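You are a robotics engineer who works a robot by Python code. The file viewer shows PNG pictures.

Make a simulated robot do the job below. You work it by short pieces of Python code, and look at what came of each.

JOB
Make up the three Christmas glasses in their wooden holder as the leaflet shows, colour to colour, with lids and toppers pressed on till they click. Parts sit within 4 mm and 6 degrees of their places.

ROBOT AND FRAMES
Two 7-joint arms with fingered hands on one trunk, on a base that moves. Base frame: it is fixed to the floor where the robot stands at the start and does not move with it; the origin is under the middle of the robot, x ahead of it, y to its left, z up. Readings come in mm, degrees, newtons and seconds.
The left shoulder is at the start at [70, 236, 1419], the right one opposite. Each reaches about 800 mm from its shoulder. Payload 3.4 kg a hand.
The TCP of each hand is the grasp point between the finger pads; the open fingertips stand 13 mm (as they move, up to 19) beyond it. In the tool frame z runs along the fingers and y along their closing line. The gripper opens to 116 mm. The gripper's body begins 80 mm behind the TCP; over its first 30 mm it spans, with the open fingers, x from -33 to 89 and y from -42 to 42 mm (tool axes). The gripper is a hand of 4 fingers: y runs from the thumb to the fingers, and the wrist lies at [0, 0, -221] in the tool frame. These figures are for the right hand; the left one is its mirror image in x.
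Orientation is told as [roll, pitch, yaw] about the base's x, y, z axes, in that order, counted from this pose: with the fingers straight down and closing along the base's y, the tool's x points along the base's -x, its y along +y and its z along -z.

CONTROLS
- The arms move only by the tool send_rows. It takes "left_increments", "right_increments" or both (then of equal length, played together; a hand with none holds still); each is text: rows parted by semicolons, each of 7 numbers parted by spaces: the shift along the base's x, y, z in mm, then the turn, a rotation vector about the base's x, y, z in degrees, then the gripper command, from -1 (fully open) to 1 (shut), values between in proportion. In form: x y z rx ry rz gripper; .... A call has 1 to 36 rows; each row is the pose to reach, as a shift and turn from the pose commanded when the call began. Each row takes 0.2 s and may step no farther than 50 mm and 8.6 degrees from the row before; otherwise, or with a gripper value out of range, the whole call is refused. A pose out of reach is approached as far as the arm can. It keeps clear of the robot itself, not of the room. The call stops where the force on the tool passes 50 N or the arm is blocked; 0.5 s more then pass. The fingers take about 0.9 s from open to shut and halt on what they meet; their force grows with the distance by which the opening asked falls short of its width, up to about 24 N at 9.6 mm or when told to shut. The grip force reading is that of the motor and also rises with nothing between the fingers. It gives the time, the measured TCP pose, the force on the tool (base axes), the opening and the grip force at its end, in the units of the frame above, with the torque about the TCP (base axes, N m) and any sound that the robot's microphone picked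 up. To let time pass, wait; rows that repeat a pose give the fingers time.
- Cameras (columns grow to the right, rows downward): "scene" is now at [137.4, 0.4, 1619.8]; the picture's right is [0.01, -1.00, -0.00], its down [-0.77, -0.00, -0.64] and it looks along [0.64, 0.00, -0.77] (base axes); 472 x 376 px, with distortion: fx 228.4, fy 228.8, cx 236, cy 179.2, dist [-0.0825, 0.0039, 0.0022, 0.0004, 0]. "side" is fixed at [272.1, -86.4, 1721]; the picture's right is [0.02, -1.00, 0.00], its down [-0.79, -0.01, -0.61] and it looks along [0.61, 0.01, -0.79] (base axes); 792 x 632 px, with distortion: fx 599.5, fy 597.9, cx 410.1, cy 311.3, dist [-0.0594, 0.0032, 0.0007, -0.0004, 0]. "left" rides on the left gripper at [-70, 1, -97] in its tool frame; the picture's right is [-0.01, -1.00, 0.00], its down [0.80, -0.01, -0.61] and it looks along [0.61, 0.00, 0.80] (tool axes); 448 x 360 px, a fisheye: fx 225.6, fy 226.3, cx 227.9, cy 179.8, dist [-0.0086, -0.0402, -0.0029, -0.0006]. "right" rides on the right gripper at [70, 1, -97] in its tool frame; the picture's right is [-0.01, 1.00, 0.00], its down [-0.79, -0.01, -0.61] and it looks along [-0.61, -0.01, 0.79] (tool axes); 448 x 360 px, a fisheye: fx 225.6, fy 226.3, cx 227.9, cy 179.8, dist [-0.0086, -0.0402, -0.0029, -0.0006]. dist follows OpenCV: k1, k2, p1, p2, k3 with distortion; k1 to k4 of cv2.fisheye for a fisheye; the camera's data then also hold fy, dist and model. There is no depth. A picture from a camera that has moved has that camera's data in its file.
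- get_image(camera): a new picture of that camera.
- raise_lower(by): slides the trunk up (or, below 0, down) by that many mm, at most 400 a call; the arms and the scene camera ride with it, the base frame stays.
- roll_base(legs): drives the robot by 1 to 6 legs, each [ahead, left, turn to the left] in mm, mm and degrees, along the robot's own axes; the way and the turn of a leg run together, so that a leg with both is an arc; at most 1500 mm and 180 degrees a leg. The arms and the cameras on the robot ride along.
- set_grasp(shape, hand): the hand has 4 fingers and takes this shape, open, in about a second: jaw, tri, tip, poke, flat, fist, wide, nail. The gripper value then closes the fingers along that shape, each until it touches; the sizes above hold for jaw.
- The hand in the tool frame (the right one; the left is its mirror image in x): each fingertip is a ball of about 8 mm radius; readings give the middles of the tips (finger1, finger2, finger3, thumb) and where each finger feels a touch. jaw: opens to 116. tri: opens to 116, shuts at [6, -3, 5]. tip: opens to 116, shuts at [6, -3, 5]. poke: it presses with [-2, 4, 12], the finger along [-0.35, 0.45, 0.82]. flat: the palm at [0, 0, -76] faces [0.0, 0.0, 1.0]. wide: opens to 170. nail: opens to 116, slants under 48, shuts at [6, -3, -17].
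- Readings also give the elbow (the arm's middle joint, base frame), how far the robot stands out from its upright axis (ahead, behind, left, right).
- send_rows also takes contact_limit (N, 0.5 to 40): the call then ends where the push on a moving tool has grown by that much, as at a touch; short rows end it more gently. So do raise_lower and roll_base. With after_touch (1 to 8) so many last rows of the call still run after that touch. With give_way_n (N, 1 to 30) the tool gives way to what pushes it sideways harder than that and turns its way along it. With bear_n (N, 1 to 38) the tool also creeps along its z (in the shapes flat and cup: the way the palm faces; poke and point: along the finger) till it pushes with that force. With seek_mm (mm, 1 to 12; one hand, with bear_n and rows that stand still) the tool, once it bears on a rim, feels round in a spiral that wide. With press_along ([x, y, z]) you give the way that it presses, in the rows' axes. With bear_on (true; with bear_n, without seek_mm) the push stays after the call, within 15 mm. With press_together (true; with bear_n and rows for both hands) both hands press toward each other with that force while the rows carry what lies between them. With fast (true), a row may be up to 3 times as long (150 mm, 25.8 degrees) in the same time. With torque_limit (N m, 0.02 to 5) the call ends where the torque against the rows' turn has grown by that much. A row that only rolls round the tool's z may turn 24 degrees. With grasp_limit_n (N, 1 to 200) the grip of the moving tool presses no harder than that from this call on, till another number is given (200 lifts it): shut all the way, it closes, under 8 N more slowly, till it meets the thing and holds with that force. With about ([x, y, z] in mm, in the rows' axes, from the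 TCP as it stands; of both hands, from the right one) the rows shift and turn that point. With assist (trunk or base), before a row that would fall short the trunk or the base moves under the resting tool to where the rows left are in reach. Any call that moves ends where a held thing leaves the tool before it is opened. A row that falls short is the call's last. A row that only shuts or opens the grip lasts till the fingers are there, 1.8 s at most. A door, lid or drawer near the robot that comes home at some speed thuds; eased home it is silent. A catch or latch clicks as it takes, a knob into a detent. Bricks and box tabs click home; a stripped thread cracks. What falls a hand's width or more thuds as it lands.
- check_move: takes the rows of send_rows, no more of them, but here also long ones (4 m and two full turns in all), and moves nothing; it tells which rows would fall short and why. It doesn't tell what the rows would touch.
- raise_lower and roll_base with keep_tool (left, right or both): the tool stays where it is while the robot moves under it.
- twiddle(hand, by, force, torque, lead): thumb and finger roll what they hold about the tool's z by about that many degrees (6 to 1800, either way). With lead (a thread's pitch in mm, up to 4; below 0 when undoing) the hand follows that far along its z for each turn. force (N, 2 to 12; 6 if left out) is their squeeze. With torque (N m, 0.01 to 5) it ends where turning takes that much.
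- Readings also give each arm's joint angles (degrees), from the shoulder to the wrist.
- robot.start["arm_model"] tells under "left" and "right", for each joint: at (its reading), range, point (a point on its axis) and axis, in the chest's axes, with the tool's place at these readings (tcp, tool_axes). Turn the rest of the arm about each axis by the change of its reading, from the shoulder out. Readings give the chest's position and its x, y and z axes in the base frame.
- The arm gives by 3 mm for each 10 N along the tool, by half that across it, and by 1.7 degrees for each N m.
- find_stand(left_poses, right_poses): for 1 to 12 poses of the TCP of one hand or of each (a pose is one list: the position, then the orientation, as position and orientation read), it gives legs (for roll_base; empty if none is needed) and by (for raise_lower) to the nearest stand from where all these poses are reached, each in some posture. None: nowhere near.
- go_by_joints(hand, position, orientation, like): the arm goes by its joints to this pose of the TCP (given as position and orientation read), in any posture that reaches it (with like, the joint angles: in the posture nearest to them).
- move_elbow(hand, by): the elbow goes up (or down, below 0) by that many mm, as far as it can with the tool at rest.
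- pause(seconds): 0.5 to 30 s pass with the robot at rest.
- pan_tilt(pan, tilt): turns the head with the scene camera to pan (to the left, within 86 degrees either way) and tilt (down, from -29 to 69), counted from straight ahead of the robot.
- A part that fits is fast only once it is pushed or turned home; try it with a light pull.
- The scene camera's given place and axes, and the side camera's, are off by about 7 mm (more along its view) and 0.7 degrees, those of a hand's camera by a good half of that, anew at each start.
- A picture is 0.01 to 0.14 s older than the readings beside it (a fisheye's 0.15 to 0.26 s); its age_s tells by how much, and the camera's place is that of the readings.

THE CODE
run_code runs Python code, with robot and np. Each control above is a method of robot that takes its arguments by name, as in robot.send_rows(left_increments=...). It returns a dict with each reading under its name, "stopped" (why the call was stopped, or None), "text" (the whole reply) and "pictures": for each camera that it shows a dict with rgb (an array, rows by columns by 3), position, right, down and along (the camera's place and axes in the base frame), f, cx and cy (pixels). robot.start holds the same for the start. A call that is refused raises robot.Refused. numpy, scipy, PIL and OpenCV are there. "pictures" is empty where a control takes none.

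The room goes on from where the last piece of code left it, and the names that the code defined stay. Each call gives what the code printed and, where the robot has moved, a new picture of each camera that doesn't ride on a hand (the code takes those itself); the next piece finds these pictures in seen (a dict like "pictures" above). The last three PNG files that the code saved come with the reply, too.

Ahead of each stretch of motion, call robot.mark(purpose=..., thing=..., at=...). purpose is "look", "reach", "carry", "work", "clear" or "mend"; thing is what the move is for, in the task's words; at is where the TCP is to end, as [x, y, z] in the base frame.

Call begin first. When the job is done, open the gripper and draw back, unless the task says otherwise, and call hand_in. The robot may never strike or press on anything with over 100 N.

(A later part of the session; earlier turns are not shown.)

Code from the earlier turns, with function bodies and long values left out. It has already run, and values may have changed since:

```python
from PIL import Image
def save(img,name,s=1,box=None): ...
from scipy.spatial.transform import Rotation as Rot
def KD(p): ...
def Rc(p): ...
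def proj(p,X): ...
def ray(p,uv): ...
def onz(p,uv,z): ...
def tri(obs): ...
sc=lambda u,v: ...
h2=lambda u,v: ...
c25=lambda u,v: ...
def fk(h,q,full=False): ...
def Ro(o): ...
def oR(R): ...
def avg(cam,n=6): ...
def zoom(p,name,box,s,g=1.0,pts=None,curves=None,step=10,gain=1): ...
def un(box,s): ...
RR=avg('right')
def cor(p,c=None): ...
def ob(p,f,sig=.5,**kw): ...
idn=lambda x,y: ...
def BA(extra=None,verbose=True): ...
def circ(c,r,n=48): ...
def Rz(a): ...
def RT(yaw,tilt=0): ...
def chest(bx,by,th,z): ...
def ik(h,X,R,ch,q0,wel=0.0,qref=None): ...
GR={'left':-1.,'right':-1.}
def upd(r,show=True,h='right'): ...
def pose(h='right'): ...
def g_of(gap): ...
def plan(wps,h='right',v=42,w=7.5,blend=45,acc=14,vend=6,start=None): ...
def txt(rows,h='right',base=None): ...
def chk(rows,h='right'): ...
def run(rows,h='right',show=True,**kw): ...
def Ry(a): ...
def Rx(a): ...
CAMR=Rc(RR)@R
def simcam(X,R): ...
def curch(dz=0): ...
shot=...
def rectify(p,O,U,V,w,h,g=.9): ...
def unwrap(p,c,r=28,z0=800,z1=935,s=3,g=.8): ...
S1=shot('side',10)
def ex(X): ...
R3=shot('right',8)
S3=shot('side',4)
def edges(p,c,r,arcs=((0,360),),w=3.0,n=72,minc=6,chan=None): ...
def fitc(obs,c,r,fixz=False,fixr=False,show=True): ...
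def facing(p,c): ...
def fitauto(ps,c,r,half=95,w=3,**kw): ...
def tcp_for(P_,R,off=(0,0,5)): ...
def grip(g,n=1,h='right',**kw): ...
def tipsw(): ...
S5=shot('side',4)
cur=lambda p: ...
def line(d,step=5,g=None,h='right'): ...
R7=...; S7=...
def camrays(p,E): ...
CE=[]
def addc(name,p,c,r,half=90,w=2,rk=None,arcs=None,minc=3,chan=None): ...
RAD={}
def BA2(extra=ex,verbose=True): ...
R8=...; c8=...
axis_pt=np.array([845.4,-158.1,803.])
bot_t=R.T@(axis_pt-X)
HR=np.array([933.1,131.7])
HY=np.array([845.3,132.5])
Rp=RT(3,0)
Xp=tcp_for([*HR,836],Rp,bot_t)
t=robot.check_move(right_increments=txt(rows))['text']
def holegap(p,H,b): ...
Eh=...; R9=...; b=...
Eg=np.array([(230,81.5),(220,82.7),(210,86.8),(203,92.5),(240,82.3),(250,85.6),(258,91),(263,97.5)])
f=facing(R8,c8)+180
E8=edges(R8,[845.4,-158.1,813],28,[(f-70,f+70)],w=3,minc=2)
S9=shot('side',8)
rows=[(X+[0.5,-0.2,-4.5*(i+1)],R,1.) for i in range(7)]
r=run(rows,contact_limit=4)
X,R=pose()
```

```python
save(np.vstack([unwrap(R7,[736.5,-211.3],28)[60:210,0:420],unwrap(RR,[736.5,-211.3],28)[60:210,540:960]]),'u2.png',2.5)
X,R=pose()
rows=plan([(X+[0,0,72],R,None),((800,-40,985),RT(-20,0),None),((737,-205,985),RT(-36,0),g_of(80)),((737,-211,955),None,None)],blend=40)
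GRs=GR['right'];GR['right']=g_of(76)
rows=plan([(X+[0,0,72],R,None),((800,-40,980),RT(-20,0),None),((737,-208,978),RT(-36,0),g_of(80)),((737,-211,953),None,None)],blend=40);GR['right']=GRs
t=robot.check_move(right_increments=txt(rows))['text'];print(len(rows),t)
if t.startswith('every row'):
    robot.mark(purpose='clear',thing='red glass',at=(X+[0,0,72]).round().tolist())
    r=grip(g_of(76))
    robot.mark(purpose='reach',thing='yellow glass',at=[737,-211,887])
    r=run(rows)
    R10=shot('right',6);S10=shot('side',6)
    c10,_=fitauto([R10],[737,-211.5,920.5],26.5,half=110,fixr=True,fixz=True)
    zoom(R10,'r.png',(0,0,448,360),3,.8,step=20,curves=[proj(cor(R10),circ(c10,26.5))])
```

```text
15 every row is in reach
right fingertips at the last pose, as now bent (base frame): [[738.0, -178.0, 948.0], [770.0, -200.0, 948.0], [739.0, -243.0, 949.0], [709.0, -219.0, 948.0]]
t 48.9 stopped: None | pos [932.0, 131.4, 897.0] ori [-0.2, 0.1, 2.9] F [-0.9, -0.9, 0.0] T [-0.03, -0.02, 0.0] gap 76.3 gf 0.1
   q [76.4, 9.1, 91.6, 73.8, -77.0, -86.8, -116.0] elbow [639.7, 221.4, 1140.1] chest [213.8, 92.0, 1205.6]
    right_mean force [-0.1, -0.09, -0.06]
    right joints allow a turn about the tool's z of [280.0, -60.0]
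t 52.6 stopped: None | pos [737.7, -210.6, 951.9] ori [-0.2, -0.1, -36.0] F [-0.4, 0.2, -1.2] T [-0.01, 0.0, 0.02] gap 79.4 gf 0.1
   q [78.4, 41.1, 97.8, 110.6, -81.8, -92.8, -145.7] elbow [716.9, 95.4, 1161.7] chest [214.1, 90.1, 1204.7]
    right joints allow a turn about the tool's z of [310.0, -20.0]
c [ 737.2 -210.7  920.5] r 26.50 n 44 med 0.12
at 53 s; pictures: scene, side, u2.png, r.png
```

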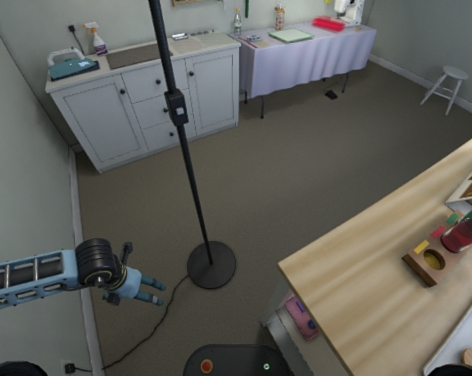

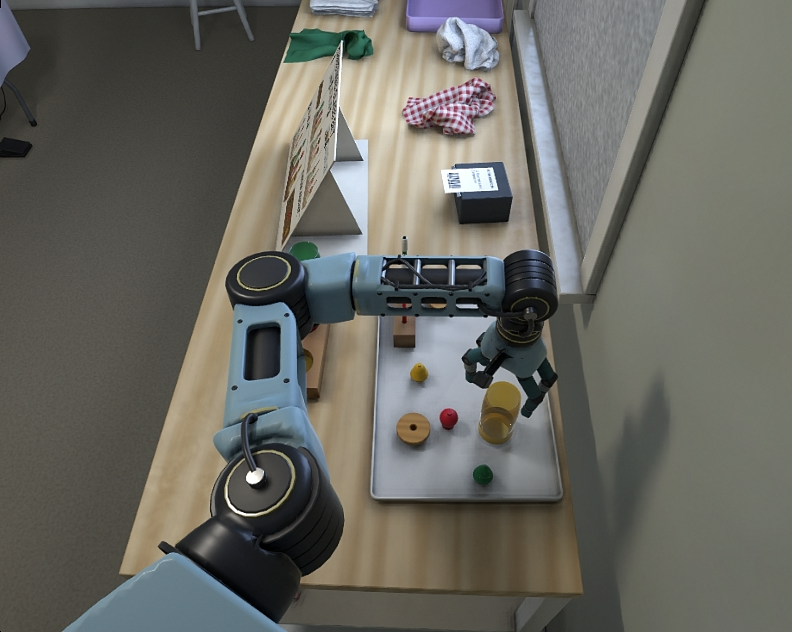

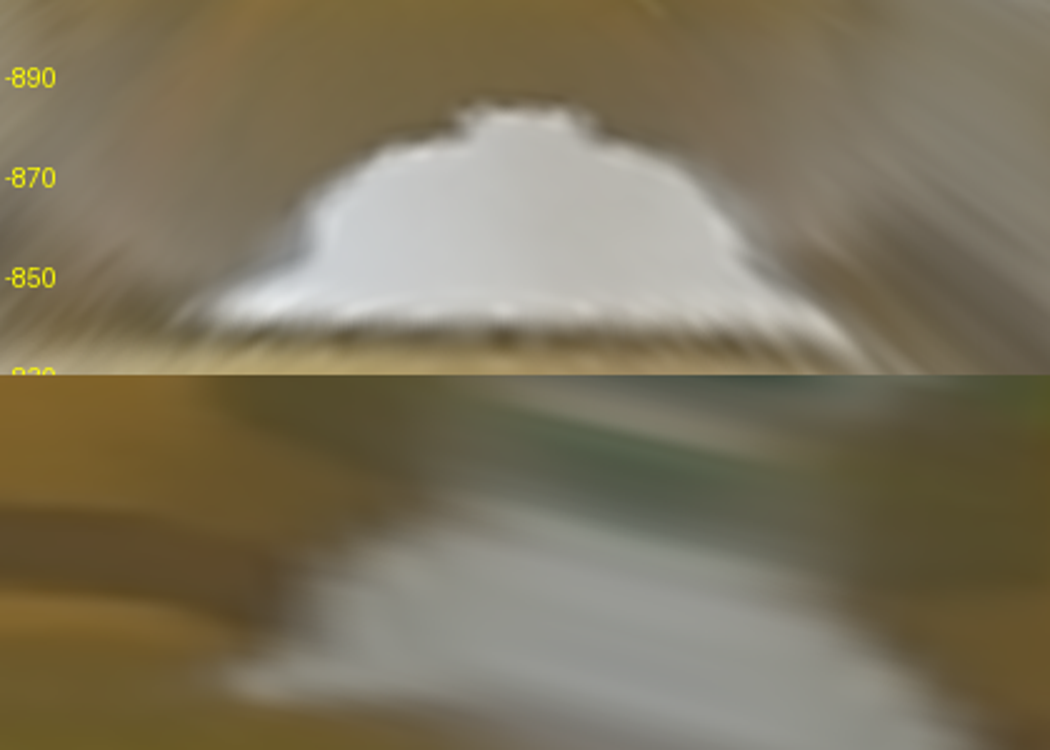

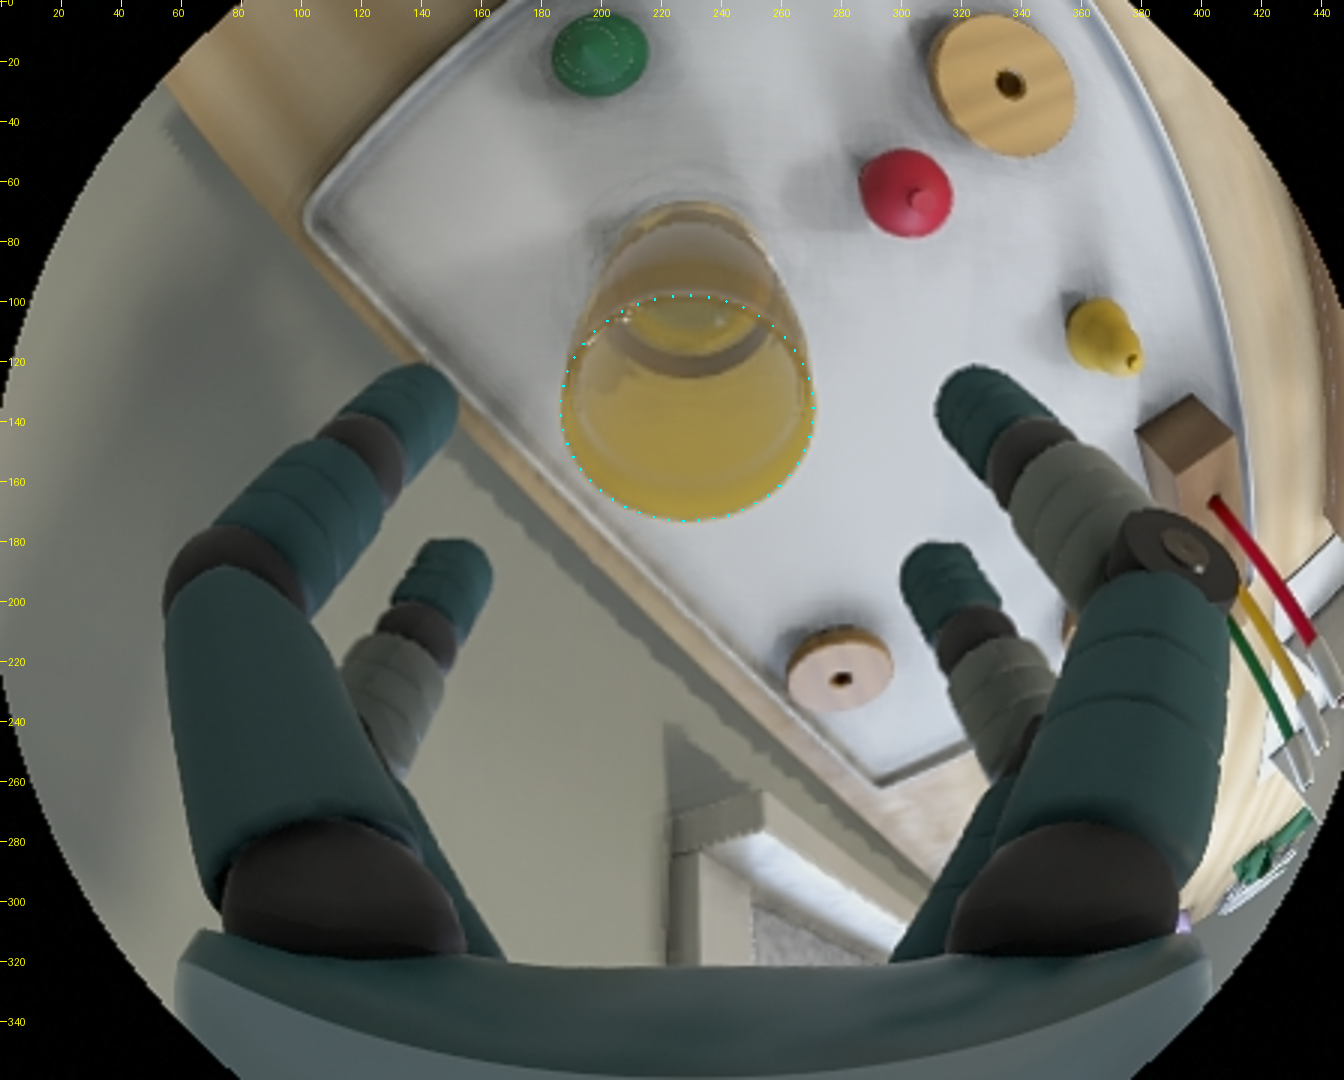

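```python
r=run(plan([((737.0,-211.2,887),RT(-36,0),g_of(74))],v=30))
r=grip(1,grasp_limit_n=16);print(r['right_fingertips']);print(tipsw().mean(0))
R11=shot('right',4);c11,_=fitauto([R11],[*tipsw().mean(0)[:2],920.5],26.5,half=105,fixr=True,fixz=True)
assert 33<r['right_finger_gap']<41
X,R=pose();axis_pt=np.array([*tipsw().mean(0)[:2],803.]);bot_t=R.T@(axis_pt-X)+[-0.7,0,0];print(bot_t)
Rp=Rz(19.5)@R;Xp=tcp_for([*HY,836],Rp,bot_t)
rows=plan([(X+[0,0,75],None,None),(Xp+[-4,-12,42],Rp,None),(Xp,None,None)],blend=30,v=38,vend=4)
for X_,R_,g in rows: print((X_+R_@bot_t).round(),end=' ')
t=robot.check_move(right_increments=txt(rows))['text'];print(len(rows),t)
if t.startswith('every row'):
    robot.mark(purpose='carry',thing='yellow glass',at=(Xp-[0,0,23]).round().tolist())
    r=run(rows);X,R=pose();b=X+R@bot_t;print('b',b)
    R12=shot('right',6);S12=shot('side',6)
    cur=lambda p:[proj(cor(p),circ([*HY,837.5],29.75)),proj(cor(p),circ(b+[0,0,10],28.3))]
    zoom(R12,'r.png',(175,55,290,135),9,.7,step=5,curves=cur(R12))
    zoom(S12,'s.png',(268,330,328,385),14,.8,step=5,curves=cur(S12))
```

```text
t 53.9 stopped: None | pos [736.8, -210.3, 888.3] ori [-0.1, 0.0, -36.0] F [-1.2, -0.3, -0.7] T [0.03, 0.02, 0.03] gap 74.3 gf 0.0
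   q [76.5, 41.7, 109.6, 107.9, -77.2, -83.2, -145.6] elbow [717.1, 91.7, 1152.2] chest [214.2, 90.0, 1204.7]
    right joints allow a turn about the tool's z of [320.0, -30.0]
t 55.9 stopped: None | pos [737.3, -210.6, 887.3] ori [-0.2, 0.0, -36.0] F [0.6, 0.4, 0.7] T [-0.01, 0.01, 0.0] gap 38.2 gf 10.9
   q [76.4, 41.7, 109.7, 107.7, -77.1, -83.1, -145.6] elbow [717.1, 91.7, 1152.2] chest [214.4, 89.8, 1204.7]
    right_mean force [-0.37, 0.15, -0.11]
    right_touch [[15.4, 23.2, 5.0], [-15.4, 21.7, 4.1], [-14.9, -20.6, 4.3], [16.3, -20.7, 4.5]]
    right joints allow a turn about the tool's z of [320.0, -30.0]
[[19.5, 27.8, 5.2], [-18.3, 27.5, 4.1], [-19.1, -25.8, 4.2], [19.3, -24.6, 3.4]]
[ 737.73 -209.42  883.07]
c [ 737.9 -211.2  920.5] r 26.50 n 37 med 0.40
[-0.35  1.5  84.3 ]
[ 738. -210.  815.] [ 738. -210.  841.] [ 742. -199.  873.] [ 752. -165.  878.] [ 763. -129.  878.] [774. -94. 878.] [785. -59. 878.] [796. -24. 878.] [807.  11. 878.] [818.  47. 878.] [829.  82. 878.] [839. 112. 876.] [843. 126. 859.] [845. 130. 844.] [845. 132. 836.] 15 every row is in reach
right fingertips at the last pose, as now bent (base frame): [[835.0, 163.0, 915.0], [871.0, 152.0, 916.0], [856.0, 102.0, 916.0], [820.0, 112.0, 916.0]]
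t 59.4 stopped: None | pos [844.1, 131.1, 920.9] ori [0.2, -0.1, -16.3] F [-0.7, -0.3, -1.6] T [-0.01, 0.05, 0.0] gap 37.7 gf 15.8
   q [80.6, -8.5, 92.4, 102.8, -79.8, -88.4, -107.9] elbow [575.4, 276.5, 1154.9] chest [215.0, 92.0, 1201.9]
    right_touch [[14.8, 23.6, 3.9], [-15.7, 21.6, 4.1], [-15.7, -20.7, 4.1], [16.0, -20.6, 4.1]]
    right joints allow a turn about the tool's z of [280.0, -70.0]
b [845.08 132.69 836.61]
at 59 s; pictures: scene, side, r.png, s.png
```

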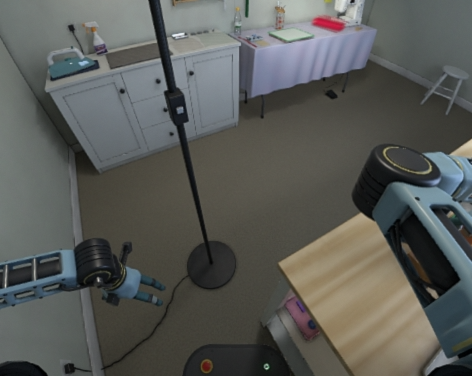

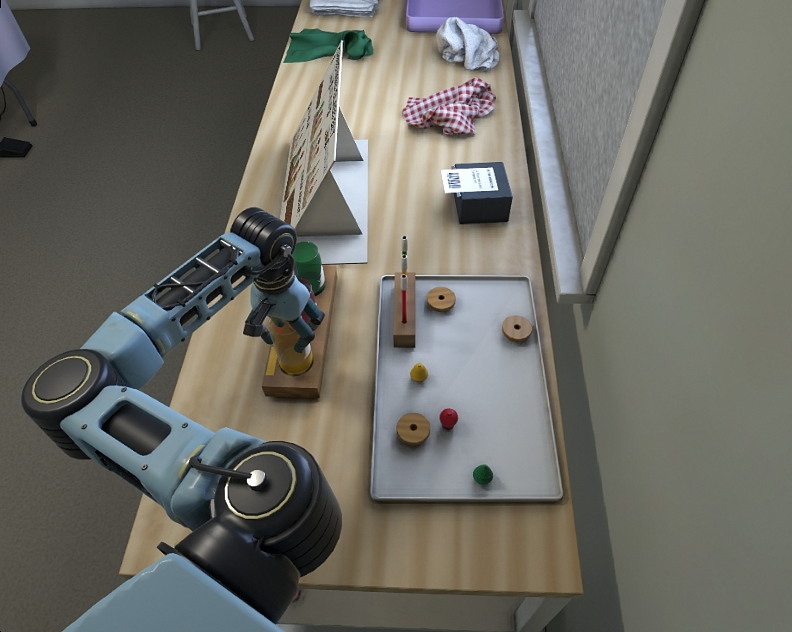

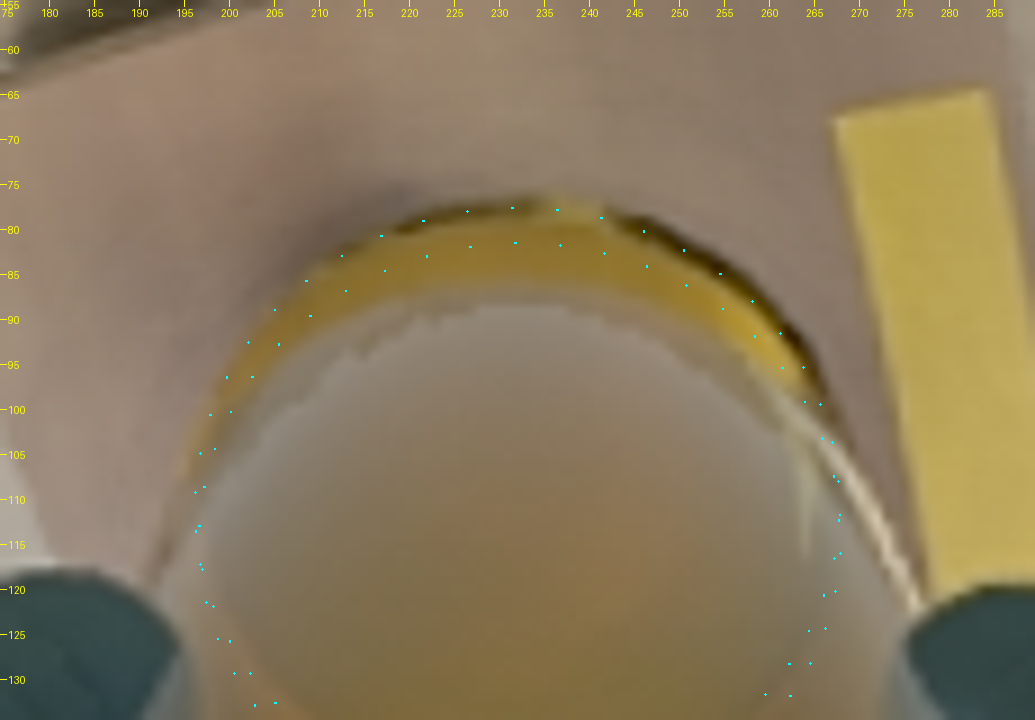

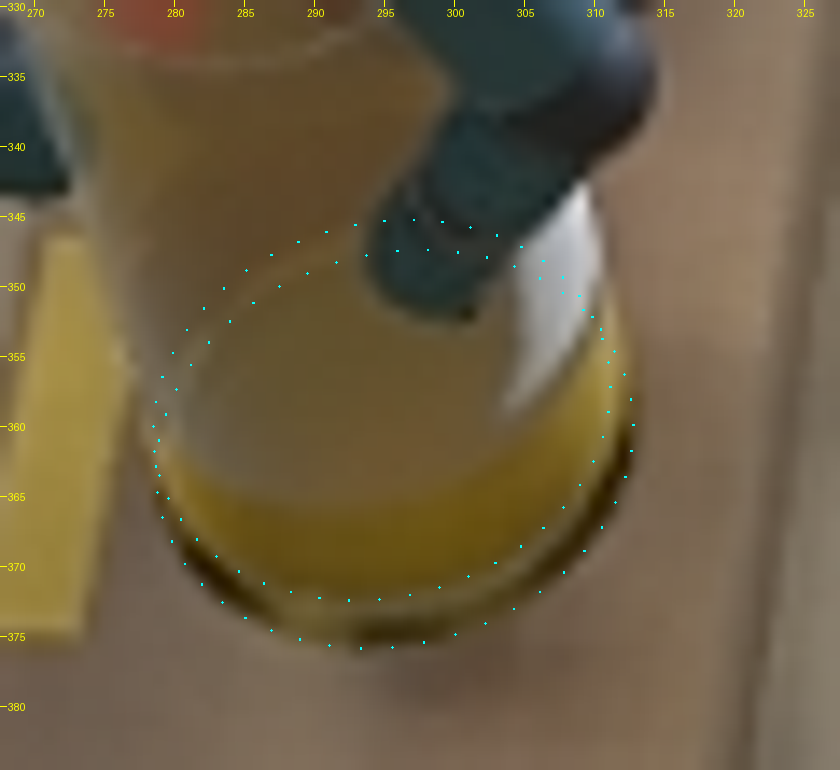

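```python
X,R=pose();rows=[(X+[2.0,1.8,-2],R,1.),(X+[2.0,1.8,-5],R,1.)]+[(X+[2.0,1.8,-9-4.5*i],R,1.) for i in range(7)]
r=run(rows,contact_limit=4)
X,R=pose();print('bottom',X+R@bot_t,r['right_fingertips'])
```

```text
t 61.6 stopped: stopped in row 9 (right hand): the force on the tool changed by as much as was asked; the commanded pose now lies on the row's line, as far along as the tool got | pos [846.4, 133.3, 898.0] ori [0.2, -0.1, -16.2] F [-0.4, -0.5, -1.3] T [-0.01, -0.01, 0.02] gap 37.7 gf 16.7
   q [78.3, -8.2, 94.3, 101.0, -77.2, -86.4, -107.0] elbow [573.4, 275.3, 1145.1] chest [215.0, 92.0, 1201.8]
    right_touch [[14.9, 22.7, 4.3], [-15.6, 22.2, 3.9], [-15.7, -20.9, 3.8], [15.8, -20.9, 4.6]]
    right joints allow a turn about the tool's z of [280.0, -80.0]
    stopped in row 9 (right hand) the force on the tool changed by as much as was asked; the commanded pose now lies on the row's line, as far along as the tool got
bottom [847.38 134.89 813.71] [[19.0, 26.6, 4.7], [-18.9, 25.6, 4.1], [-18.5, -23.7, 4.8], [19.3, -24.6, 3.4]]
at 62 s; pictures: scene, side
```

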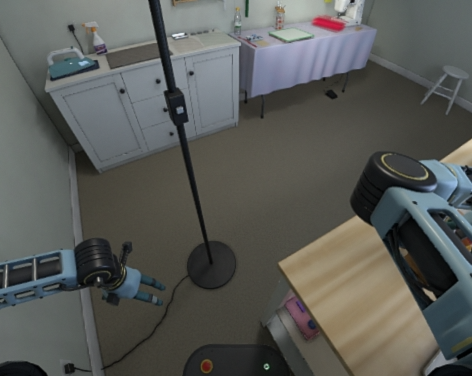

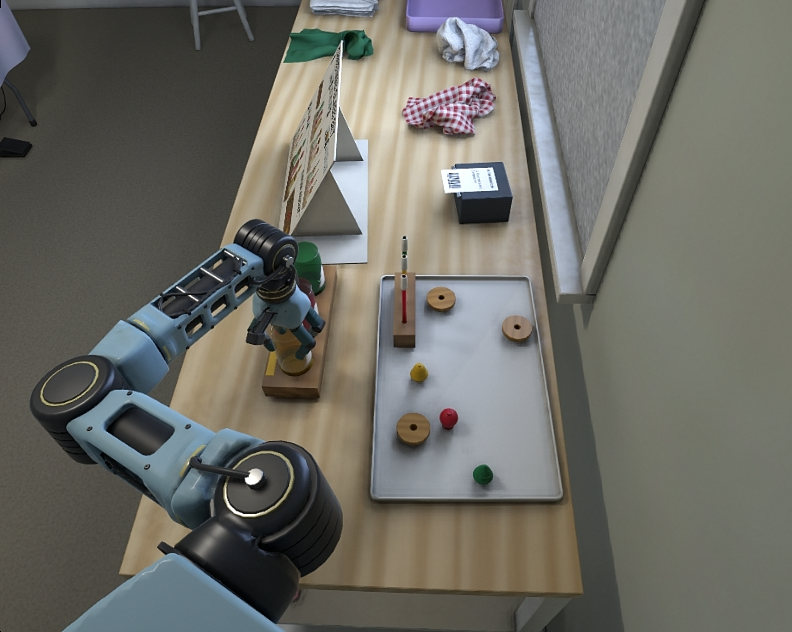

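```python
L1c=np.array([730.5,-75.,823.6]);L2c=np.array([1008.,-122.4,823.6]);L3c=np.array([941.2,-262.9,823.6])
print(fitauto([R10],L1c,27.7,half=180,fixz=True));print(fitauto([R10,S1,RR],L1c,27.7,half=90));print(fitauto([R10,R7,R3,S10,R8],L3c,27.7,half=80))
def rings(p,c,rs): return [proj(cor(p),circ(np.array(c)+[0,0,dz],r,36)) for dz,r in rs]
def side_by(ims,name):
    W=sum(i.width for i in ims);H=max(i.height for i in ims);o=Image.new('RGB',(W,H));x=0
    for i in ims:o.paste(i,(x,0));x+=i.width
    o.save(name)
def around(p,c,h,s,**kw):
    u=proj(cor(p),c)[0];return zoom(p,None,(u[0]-h,u[1]-h,u[0]+h,u[1]+h),s,.8,**kw)
rs=[(0,27.7),(-8,27.7),(-20.5,24)]
side_by([around(R7,L3c,27,11,curves=rings(R7,L3c,rs)),around(R10,L3c,24,12,curves=rings(R10,L3c,rs))],'a.png')
side_by([around(RR,L1c,20,14,curves=rings(RR,L1c,rs)),around(S10,L2c,20,14,curves=rings(S10,L2c,rs))],'b.png')
def toolpts(p,pts): X,R=p['tcp'];return proj(cor(p),X+np.array(pts)@R.T)
gp=[[x,y,z] for x in(58,89) for y in(-12,12) for z in(-85,-115)]+[[-33,0,-110],[-55,0,-110]]
ims=[]
for p in (S3,S5,S7):
    X,R=p['tcp'];ims.append(around(p,X+R@[20,0,-90],55,4,pts=toolpts(p,gp)))
side_by(ims,'c.png')
```

```text
c [731.1 -73.7 823.6] r 27.42 n 72 med 0.11
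(array([731.15, -73.72, 823.6 ]), np.float64(27.4158947337029))
c [730.5 -74.5 823.4] r 27.91 n 108 med 0.28
(array([730.5 , -74.47, 823.44]), np.float64(27.912323224620042))
c [ 939.2 -261.6  824.2] r 27.99 n 123 med 0.40
(array([ 939.17, -261.6 ,  824.22]), np.float64(27.989310775539842))
at 62 s; pictures: a.png, b.png, c.png
```

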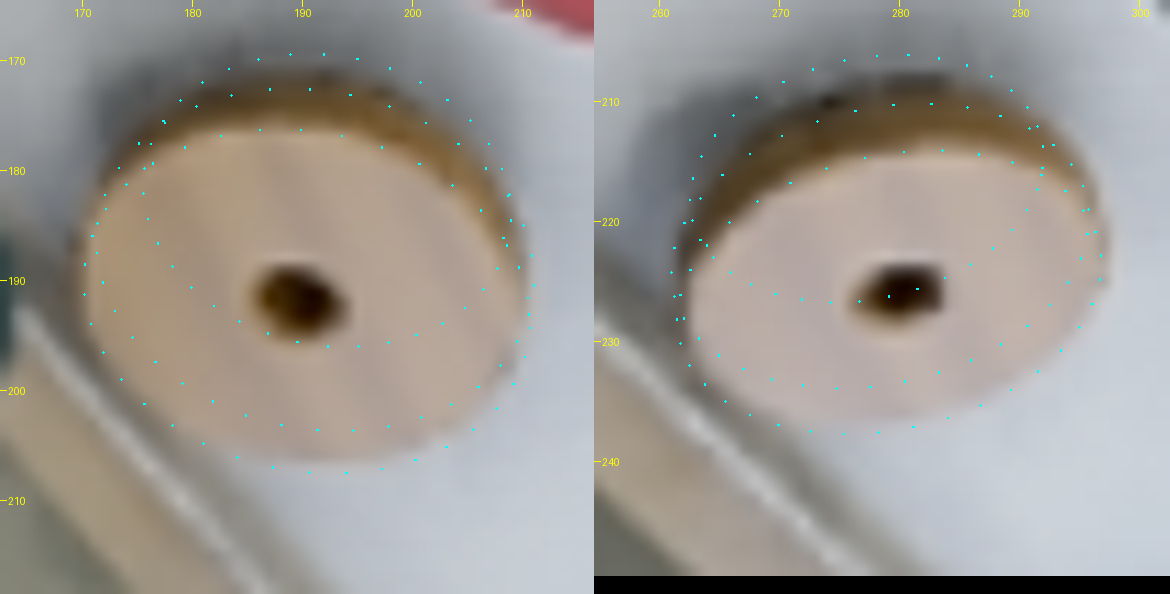

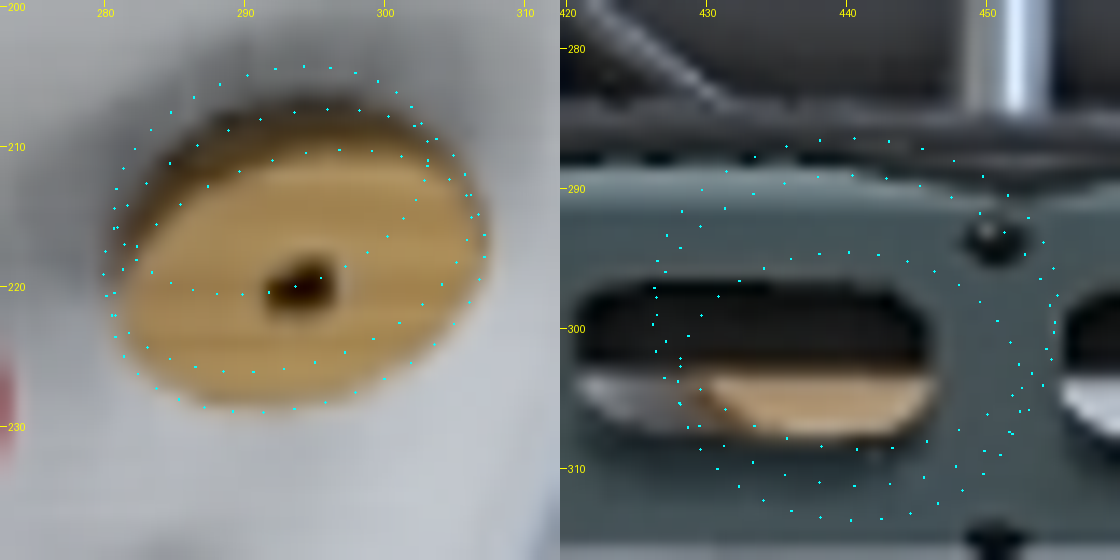

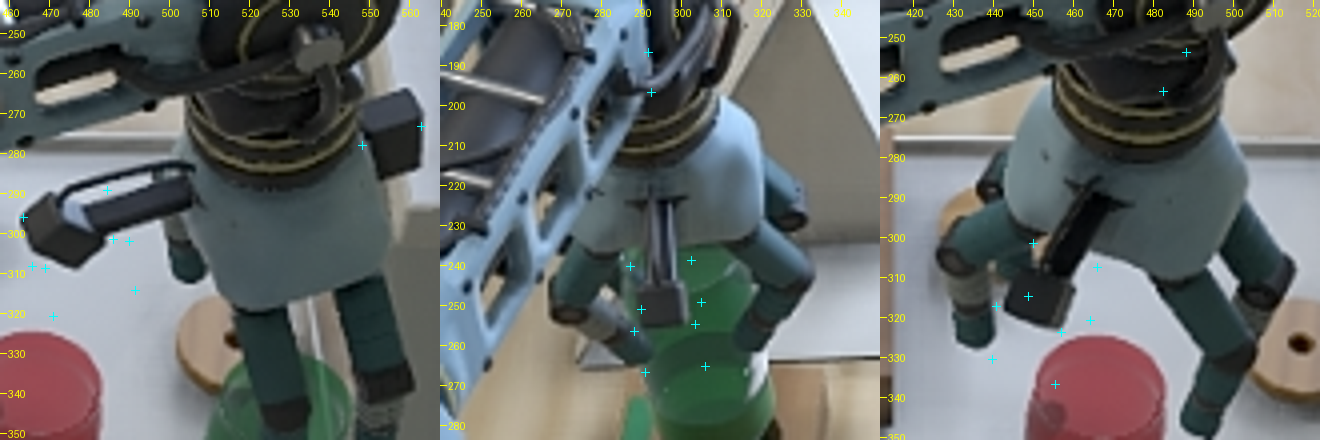

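```python
def plan_g(wps,g0,**kw):
    s=GR['right'];GR['right']=g0
    try: return plan(wps,**kw)
    finally: GR['right']=s
def ok(rows):
    rr=rows if len(rows)<=36 else [rows[i] for i in np.linspace(0,len(rows)-1,36).round().astype(int)]
    t=robot.check_move(right_increments=txt(rr))['text'];print(len(rows),t.split('\nright fingertips')[0]);return t.startswith('every row')
X,R=pose();Rl1=RT(-62,5);Xl1=tcp_for([730.7,-74.4,819.3],Rl1)
rows=plan_g([(X+[0,0,70],R,None),((760,-20,955),RT(-48,3),None),(Xl1+[0,0,70],Rl1,g_of(66)),(Xl1+[0,0,40],None,None)],g_of(76),blend=40)
if ok(rows):
    robot.mark(purpose='clear',thing='yellow glass',at=(X+[0,0,70]).round().tolist())
    r=grip(g_of(76))
    robot.mark(purpose='reach',thing='first lid',at=Xl1.round().tolist())
    r=run(rows)
    R13=shot('right',6);S13=shot('side',6)
    c13,_=fitauto([R13],L1c,27.7,half=120,fixr=True,fixz=True);fitauto([R13,R10,S1,RR],L1c,27.7,half=90)
    zoom(R13,'r.png',(0,0,448,360),3,.8,step=20,curves=[proj(cor(R13),circ(c13,27.7))])
```

```text
12 every row is in reach
t 63.7 stopped: None | pos [847.4, 132.4, 896.4] ori [0.2, -0.1, -16.3] F [-0.4, -0.3, -0.6] T [-0.02, 0.02, -0.01] gap 75.7 gf 0.2
   q [78.3, -8.0, 94.3, 100.7, -77.1, -86.3, -106.9] elbow [575.0, 272.9, 1143.6] chest [214.8, 91.9, 1201.9]
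    right_mean force [-0.12, -0.11, -0.06]
    right joints allow a turn about the tool's z of [280.0, -80.0]
t 66.5 stopped: None | pos [731.2, -75.4, 865.1] ori [-0.2, -5.1, -61.8] F [0.3, 0.7, 0.2] T [0.03, -0.01, -0.01] gap 64.8 gf 0.1
   q [74.7, 6.1, 110.3, 127.9, -65.1, -80.5, -105.8] elbow [627.7, 228.0, 1122.6] chest [213.9, 91.6, 1202.2]
    right joints allow a turn about the tool's z of [290.0, -90.0]
c [729.3 -74.3 823.6] r 27.70 n 48 med 0.22
c [729.9 -74.3 822.9] r 28.14 n 144 med 0.37
at 67 s; pictures: scene, side, r.png
```

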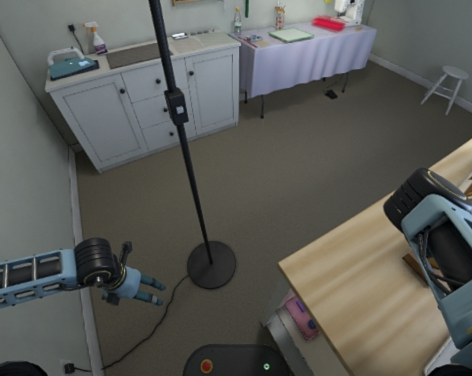

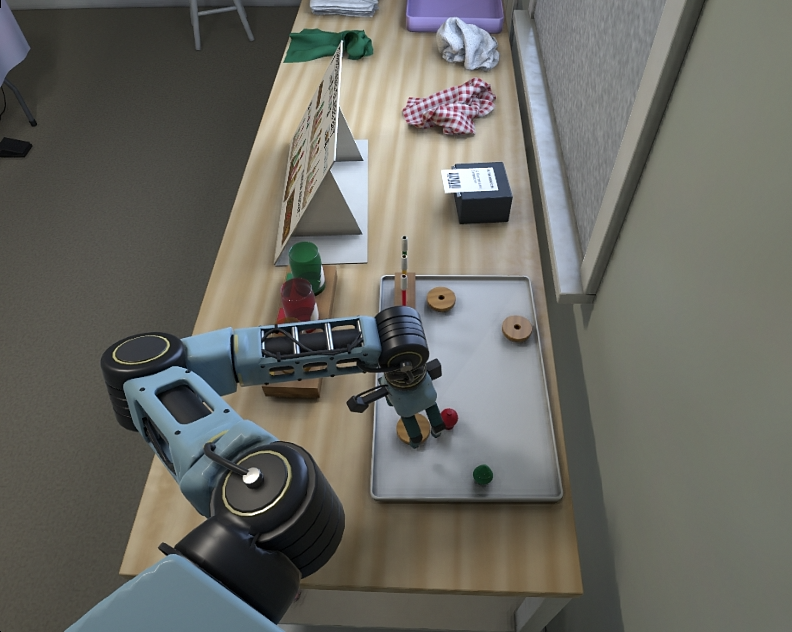

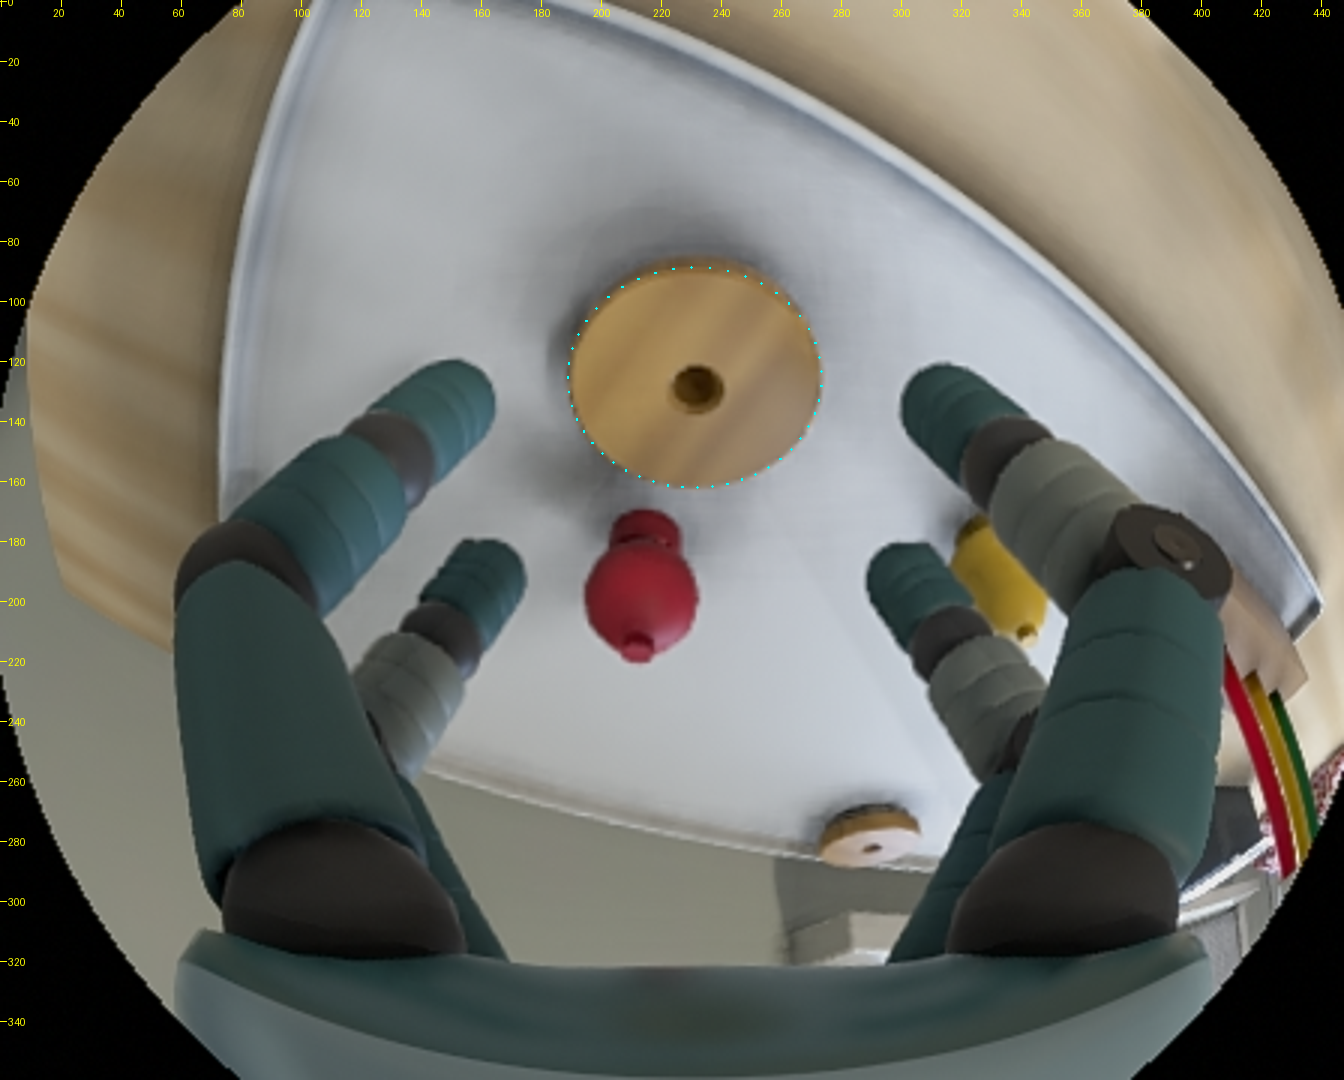

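```python
rs=[(0,27.7),(-9,27.7),(-17,23.5)]
TR=np.array([743.4,-133.,0])
side_by([around(R13,L3c,22,13,curves=rings(R13,L3c,rs)),around(R13,TR+[0,0,832],32,9,curves=rings(R13,TR,[(806,10),(834,15),(852,4)]))],'a.png')
Xl1=tcp_for([730.0,-74.3,819.3],Rl1)
X,R=pose();r=run(plan([(Xl1,Rl1,g_of(62))],v=20,vend=4))
print(tipsw())
R14=shot('right',6)
c14,_=fitauto([R14],L1c,27.7,half=70,fixr=True,fixz=True);fitauto([R14,R13],L1c,27.7,half=75)
zoom(R14,'r.png',(100,90,360,270),4,.8,step=20,curves=[proj(cor(R14),circ(c14,27.7))],pts=proj(cor(R14),tipsw()))
```

```text
t 67.8 stopped: None | pos [728.1, -72.3, 823.8] ori [0.0, -5.0, -62.3] F [0.1, 0.8, 0.4] T [0.0, 0.03, 0.03] gap 62.1 gf 0.0
   q [71.7, 5.9, 116.8, 124.1, -59.5, -76.2, -104.2] elbow [622.3, 227.5, 1105.4] chest [213.9, 91.6, 1202.1]
    right joints allow a turn about the tool's z of [300.0, -180.0]
[[ 754.16  -38.47  817.72]
 [ 771.28  -71.5   820.47]
 [ 702.49 -108.5   820.74]
 [ 684.84  -73.58  818.12]]
c [732.  -73.1 823.6] r 27.70 n 15 med 0.41
c [728.  -71.7 828.3] r 26.76 n 45 med 0.28
at 68 s; pictures: scene, side, a.png, r.png
```

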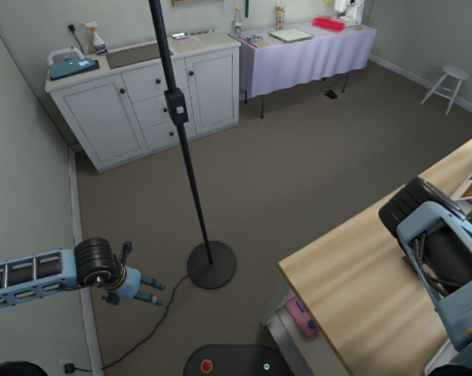

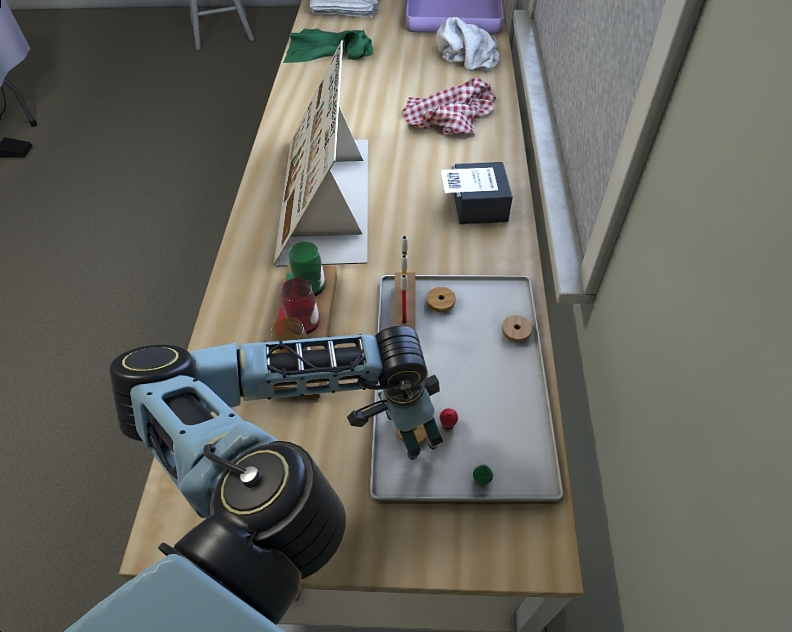

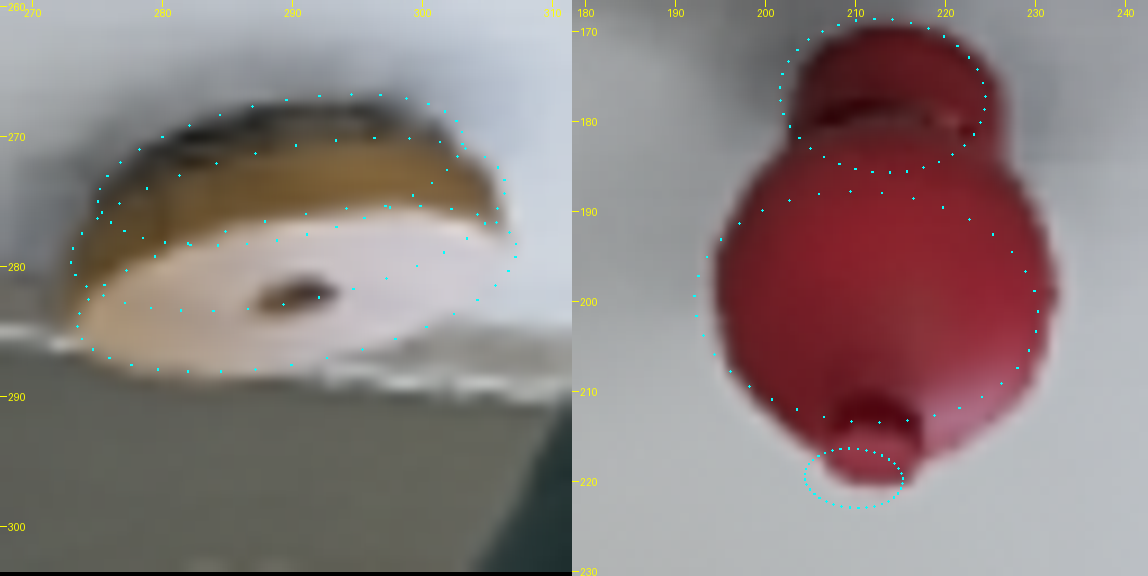

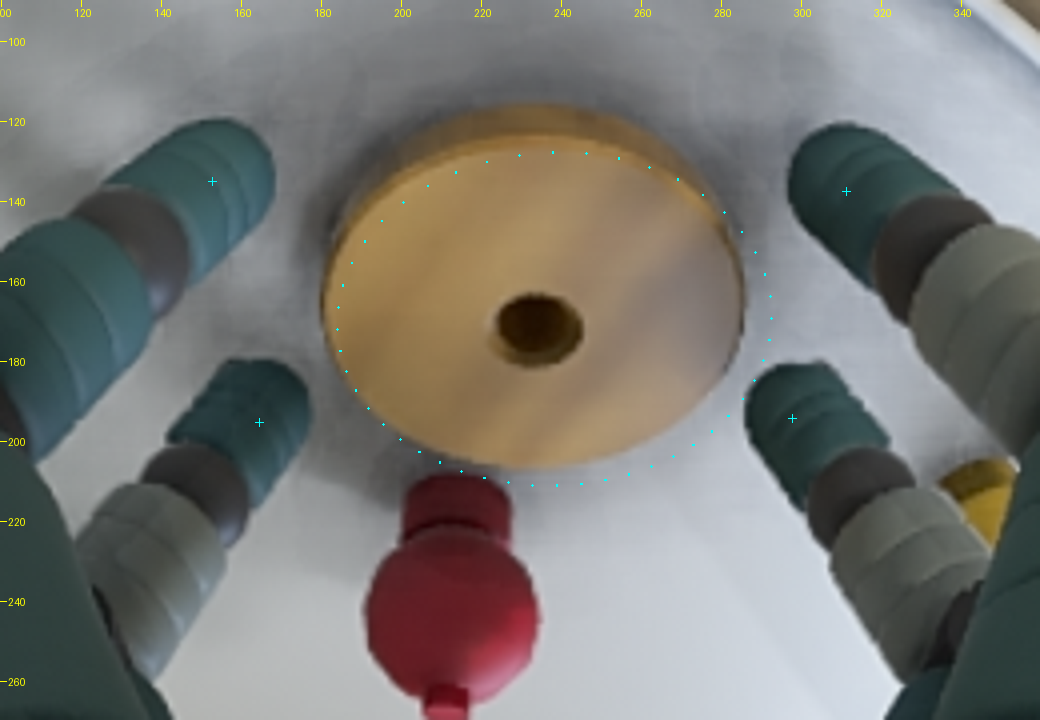

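```python
for n in 'L1 R2 R3 R4 R5 R6 R7 R8 R9 R10 R11 R12 R13 R14'.split():
    p=globals()[n];X,R=p['tcp'];print(n,R.T@(p['position']-X),np.degrees(Rot.from_matrix((Rc(p)@R).T@CAMR).as_rotvec()))
E=np.array([(180.3,165),(285.3,165.5),(233,123.5),(233,206.7)])
fitc([(R14,E)],L1c,27.7,fixr=True)
c,r_=fitc([(R14,E)],L1c,27.7,fixz=True)
E14=edges(R14,c,r_,w=2,minc=3);E13=edges(R13,c13,27.7,w=2,minc=3)
fitc([(R14,E14)],c,27.7,fixr=True);fitc([(R13,E13)],c,27.7,fixr=True);fitc([(R14,E14),(R13,E13)],c,27.7)
E10=edges(R10,[731.1,-73.7,823.6],27.4,w=2,minc=3);fitc([(R14,E14),(R13,E13),(R10,E10)],c,27.7)
```

```text
L1 [ 69.75   1.75 -97.71] [0.05 0.04 0.04]
R2 [  69.03    0.3  -101.06] [-0.11  0.1  -0.06]
R3 [  69.83    1.47 -100.46] [0.03 0.18 0.05]
R4 [ 69.34   0.3  -97.98] [-0.13 -0.03  0.04]
R5 [ 68.87   0.17 -99.07] [-0.24 -0.03 -0.02]
R6 [ 68.29   0.38 -99.27] [-0.21 -0.07  0.03]
R7 [ 70.05   0.65 -99.28] [-0.   -0.15 -0.1 ]
R8 [ 71.17   0.73 -98.52] [-0.14 -0.02 -0.09]
R9 [ 69.33   1.57 -99.27] [-0.16 -0.08 -0.08]
R10 [  68.71    2.26 -100.03] [-0.02  0.17 -0.14]
R11 [ 69.13  -0.63 -98.6 ] [-0.12 -0.09 -0.15]
R12 [ 69.76   1.15 -98.72] [-0.06 -0.11 -0.04]
R13 [ 71.16  -0.76 -98.61] [-0.29  0.01 -0.06]
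R14 [ 69.53   0.47 -96.63] [-0.02  0.01 -0.12]
c [729.7 -74.7 819.4] r 27.70 n 4 med 0.27
c [727.9 -71.6 823.6] r 26.39 n 4 med 0.27
c [729.6 -74.2 820.1] r 27.70 n 64 med 0.25
c [729.7 -74.5 822.9] r 27.70 n 67 med 0.32
c [732.4 -79.3 813.2] r 29.81 n 131 med 0.28
c [730.  -73.8 821.4] r 27.48 n 203 med 1.12
at 68 s; pictures: none, as the robot has not moved
```

```python
RR['tcp']=(np.array(robot.start['right_position']),Ro(robot.start['right_orientation']))
HP=[globals()[n] for n in 'RR L1 R2 R3 R4 R5 R6 R7 R8 R9 R10 R11 R12 R13 R14'.split()]
CAMP=np.mean([p['tcp'][1].T@(p['position']-p['tcp'][0]) for p in HP],0)
CAMR=Rot.from_matrix([Rc(p)@p['tcp'][1] for p in HP]).mean().as_matrix();print(CAMP)
def fuse(p):
    if p.get('fused'): return p
    X,R=p['tcp'];R2_=CAMR.T@Rc(p);Rm=Rot.from_matrix([R,R2_.T]).mean().as_matrix()
    Xm=(X+p['position']-Rm@CAMP)/2;p['tcp']=(Xm,Rm);p['position']=Xm+Rm@CAMP;p['right'],p['down'],p['along']=CAMR@Rm.T;p['fused']=True;return p
for p in HP: fuse(p)
def shot(cam,n=6):
    p=avg(cam,n);p['cam']=cam;p['tcp']=pose()
    return fuse(p) if cam=='right' else p
def intool(p,X): return p['tcp'][1].T@(np.array(X)-p['tcp'][0])
for p,E in ((R14,E14),(R13,E13),(R10,E10)): CE.append(('clid1',p,camrays(p,E[::2]),E[::2]))
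addc('clid3',R10,[939.8,-262,823.6],27.7,half=80,rk='lid');addc('rimy',R10,[737.2,-210.7,920.5],26.5,half=100,rk='rim')
addc('chr',R9,[932.6,133.2,837.5],30,arcs=[(115,250)],rk='hole')
ob(R7,un((160,0),5),blkFLt=(988,550),blkFLb=(915,491),blkFRb=(780,545),lid3=(151,963),ytip=(713,327))
ob(R10,un((0,0),3),sig=.7,lid1=(1011,84),lid3=(841,679),blkFLb=(1191,395),blkFRb=(1137,430),blkFLt=(1237,437),blkFRt=(1181,473),srb=(1215,500),ytip=(1134,362),rtip=(923,203),trayFR=(307,221))
ob(R13,un((0,0),3),sig=.7,lid1=(697,390),lid3=(874,848),rtip=(638,654),ytip=(1028,637))
ob(R14,un((100,90),4),lid1=(536,330))
BA2()
c,r_=fitc([(R14,E14)],[729.7,-74.2,822],RAD['lid'],fixr=True);print('lid in tool',intool(R14,c))
```

```text
[ 69.5    0.7  -98.99]
{'side': array([-2.77, -1.42,  6.96,  0.08,  0.42,  0.31]), 'scene': array([ 1.78, -1.04,  7.76, -0.48, -0.07, -0.11]), 'right': array([-1.9 ,  0.15,  7.26,  0.01,  0.05,  0.6 ]), 'left': array([-1.57,  0.81, -3.77,  0.1 ,  0.35, -0.02])} cost 164.76628213685387 1032
{'chg': [1020.7, 131.0, 836.8], 'chr': [932.6, 132.0, 836.8], 'chy': [844.8, 132.8, 836.9], 'clid3': [940.2, -262.6, 822.2], 'clid2': [1007.3, -122.1, 822.3], 'clid1': [730.3, -74.6, 822.2], 'rimg': [836.9, -260.7, 919.7], 'rimr': [844.3, -159.6, 919.8], 'rimy': [736.4, -211.4, 919.9]} {'hole': np.float64(29.8), 'lid': np.float64(27.58), 'rim': np.float64(26.49)}
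[('rimg', 'right', np.float64(0.79)), ('rimr', 'right', np.float64(1.12))]
[[-0.05, 0.17, -0.29, 0.08, 0.01, 0.09], [-0.06, -0.02, 0.02, -0.06, -0.01, -0.04], [0.54, 0.42, -0.08, -0.02, -0.05, -0.03], [-0.34, -0.11, -0.04, 0.07, 0.0, 0.08], [0.08, -0.66, 0.32, -0.07, 0.01, -0.07], [0.13, 1.3, -0.24, 0.02, -0.02, -0.01], [0.4, -0.26, -0.05, -0.04, -0.05, -0.02], [-0.34, -0.73, 0.28, -0.01, 0.07, 0.05], [-0.38, 0.23, 0.19, 0.04, 0.04, 0.01]]
lid1 [730.6 -74.8 822.4]; trayFL [613.9 -14.3 812.6]; trayFR [ 621.2 -306.1  812.4]; gtip [ 652.3 -185.9  849.4]; rtip [ 745.6 -133.   848.4]; ytip [836.3 -82.7 847.1]; blkFLt [901.3 -35.1 844.1]; blkFRt [902.2 -73.1 844. ]; blkFLb [900.7 -35.  806.1]; srb [931.1 -53.2 844.4]; boxL [1237.9 -164.9  800.6]; boxR [1246.5 -272.1  800.7]; blkBRt [1050.5  -71.4  844. ]; lid2 [1007.5 -122.1  822.4]; lid3 [ 940.4 -262.5  822.3]; hg [1020.1  131.4  836.7]; hr [932.6 132.  836.7]; hy [845.3 133.  836.4]; tabL [490.4 351.7 800.4]; tabR [ 484.  -322.8  800.3]; leafR [1104.7   27.6  810.8]; leafL [1104.5  221.1  798.3]; holFRb [794.8  90.4 800.4]; blkFRb [901.8 -73.4 806. ]; sg [1021.3  -52.2  969.9]; sy [976.3 -53.3 969.8]; sr [931.4 -54.4 969.8]; holFRt [792.9  89.2 836.5]; sy1 [815.6 168.1 836.6]; sy2 [875.5 167.7 836.7]; sr1 [903.1 167.3 836.6]; sr2 [963.5 166.7 836.7]; sg1 [991.7 166.5 836.7]; sg2 [1051.9  166.4  836.6]; trayBL [1066.6   -5.7  812.8]; c [729.7 -73.9 821.1] r 27.58 n 64 med 0.23
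lid in tool [-1.98  0.8   1.71]
at 68 s; pictures: none, as the robot has not moved
```

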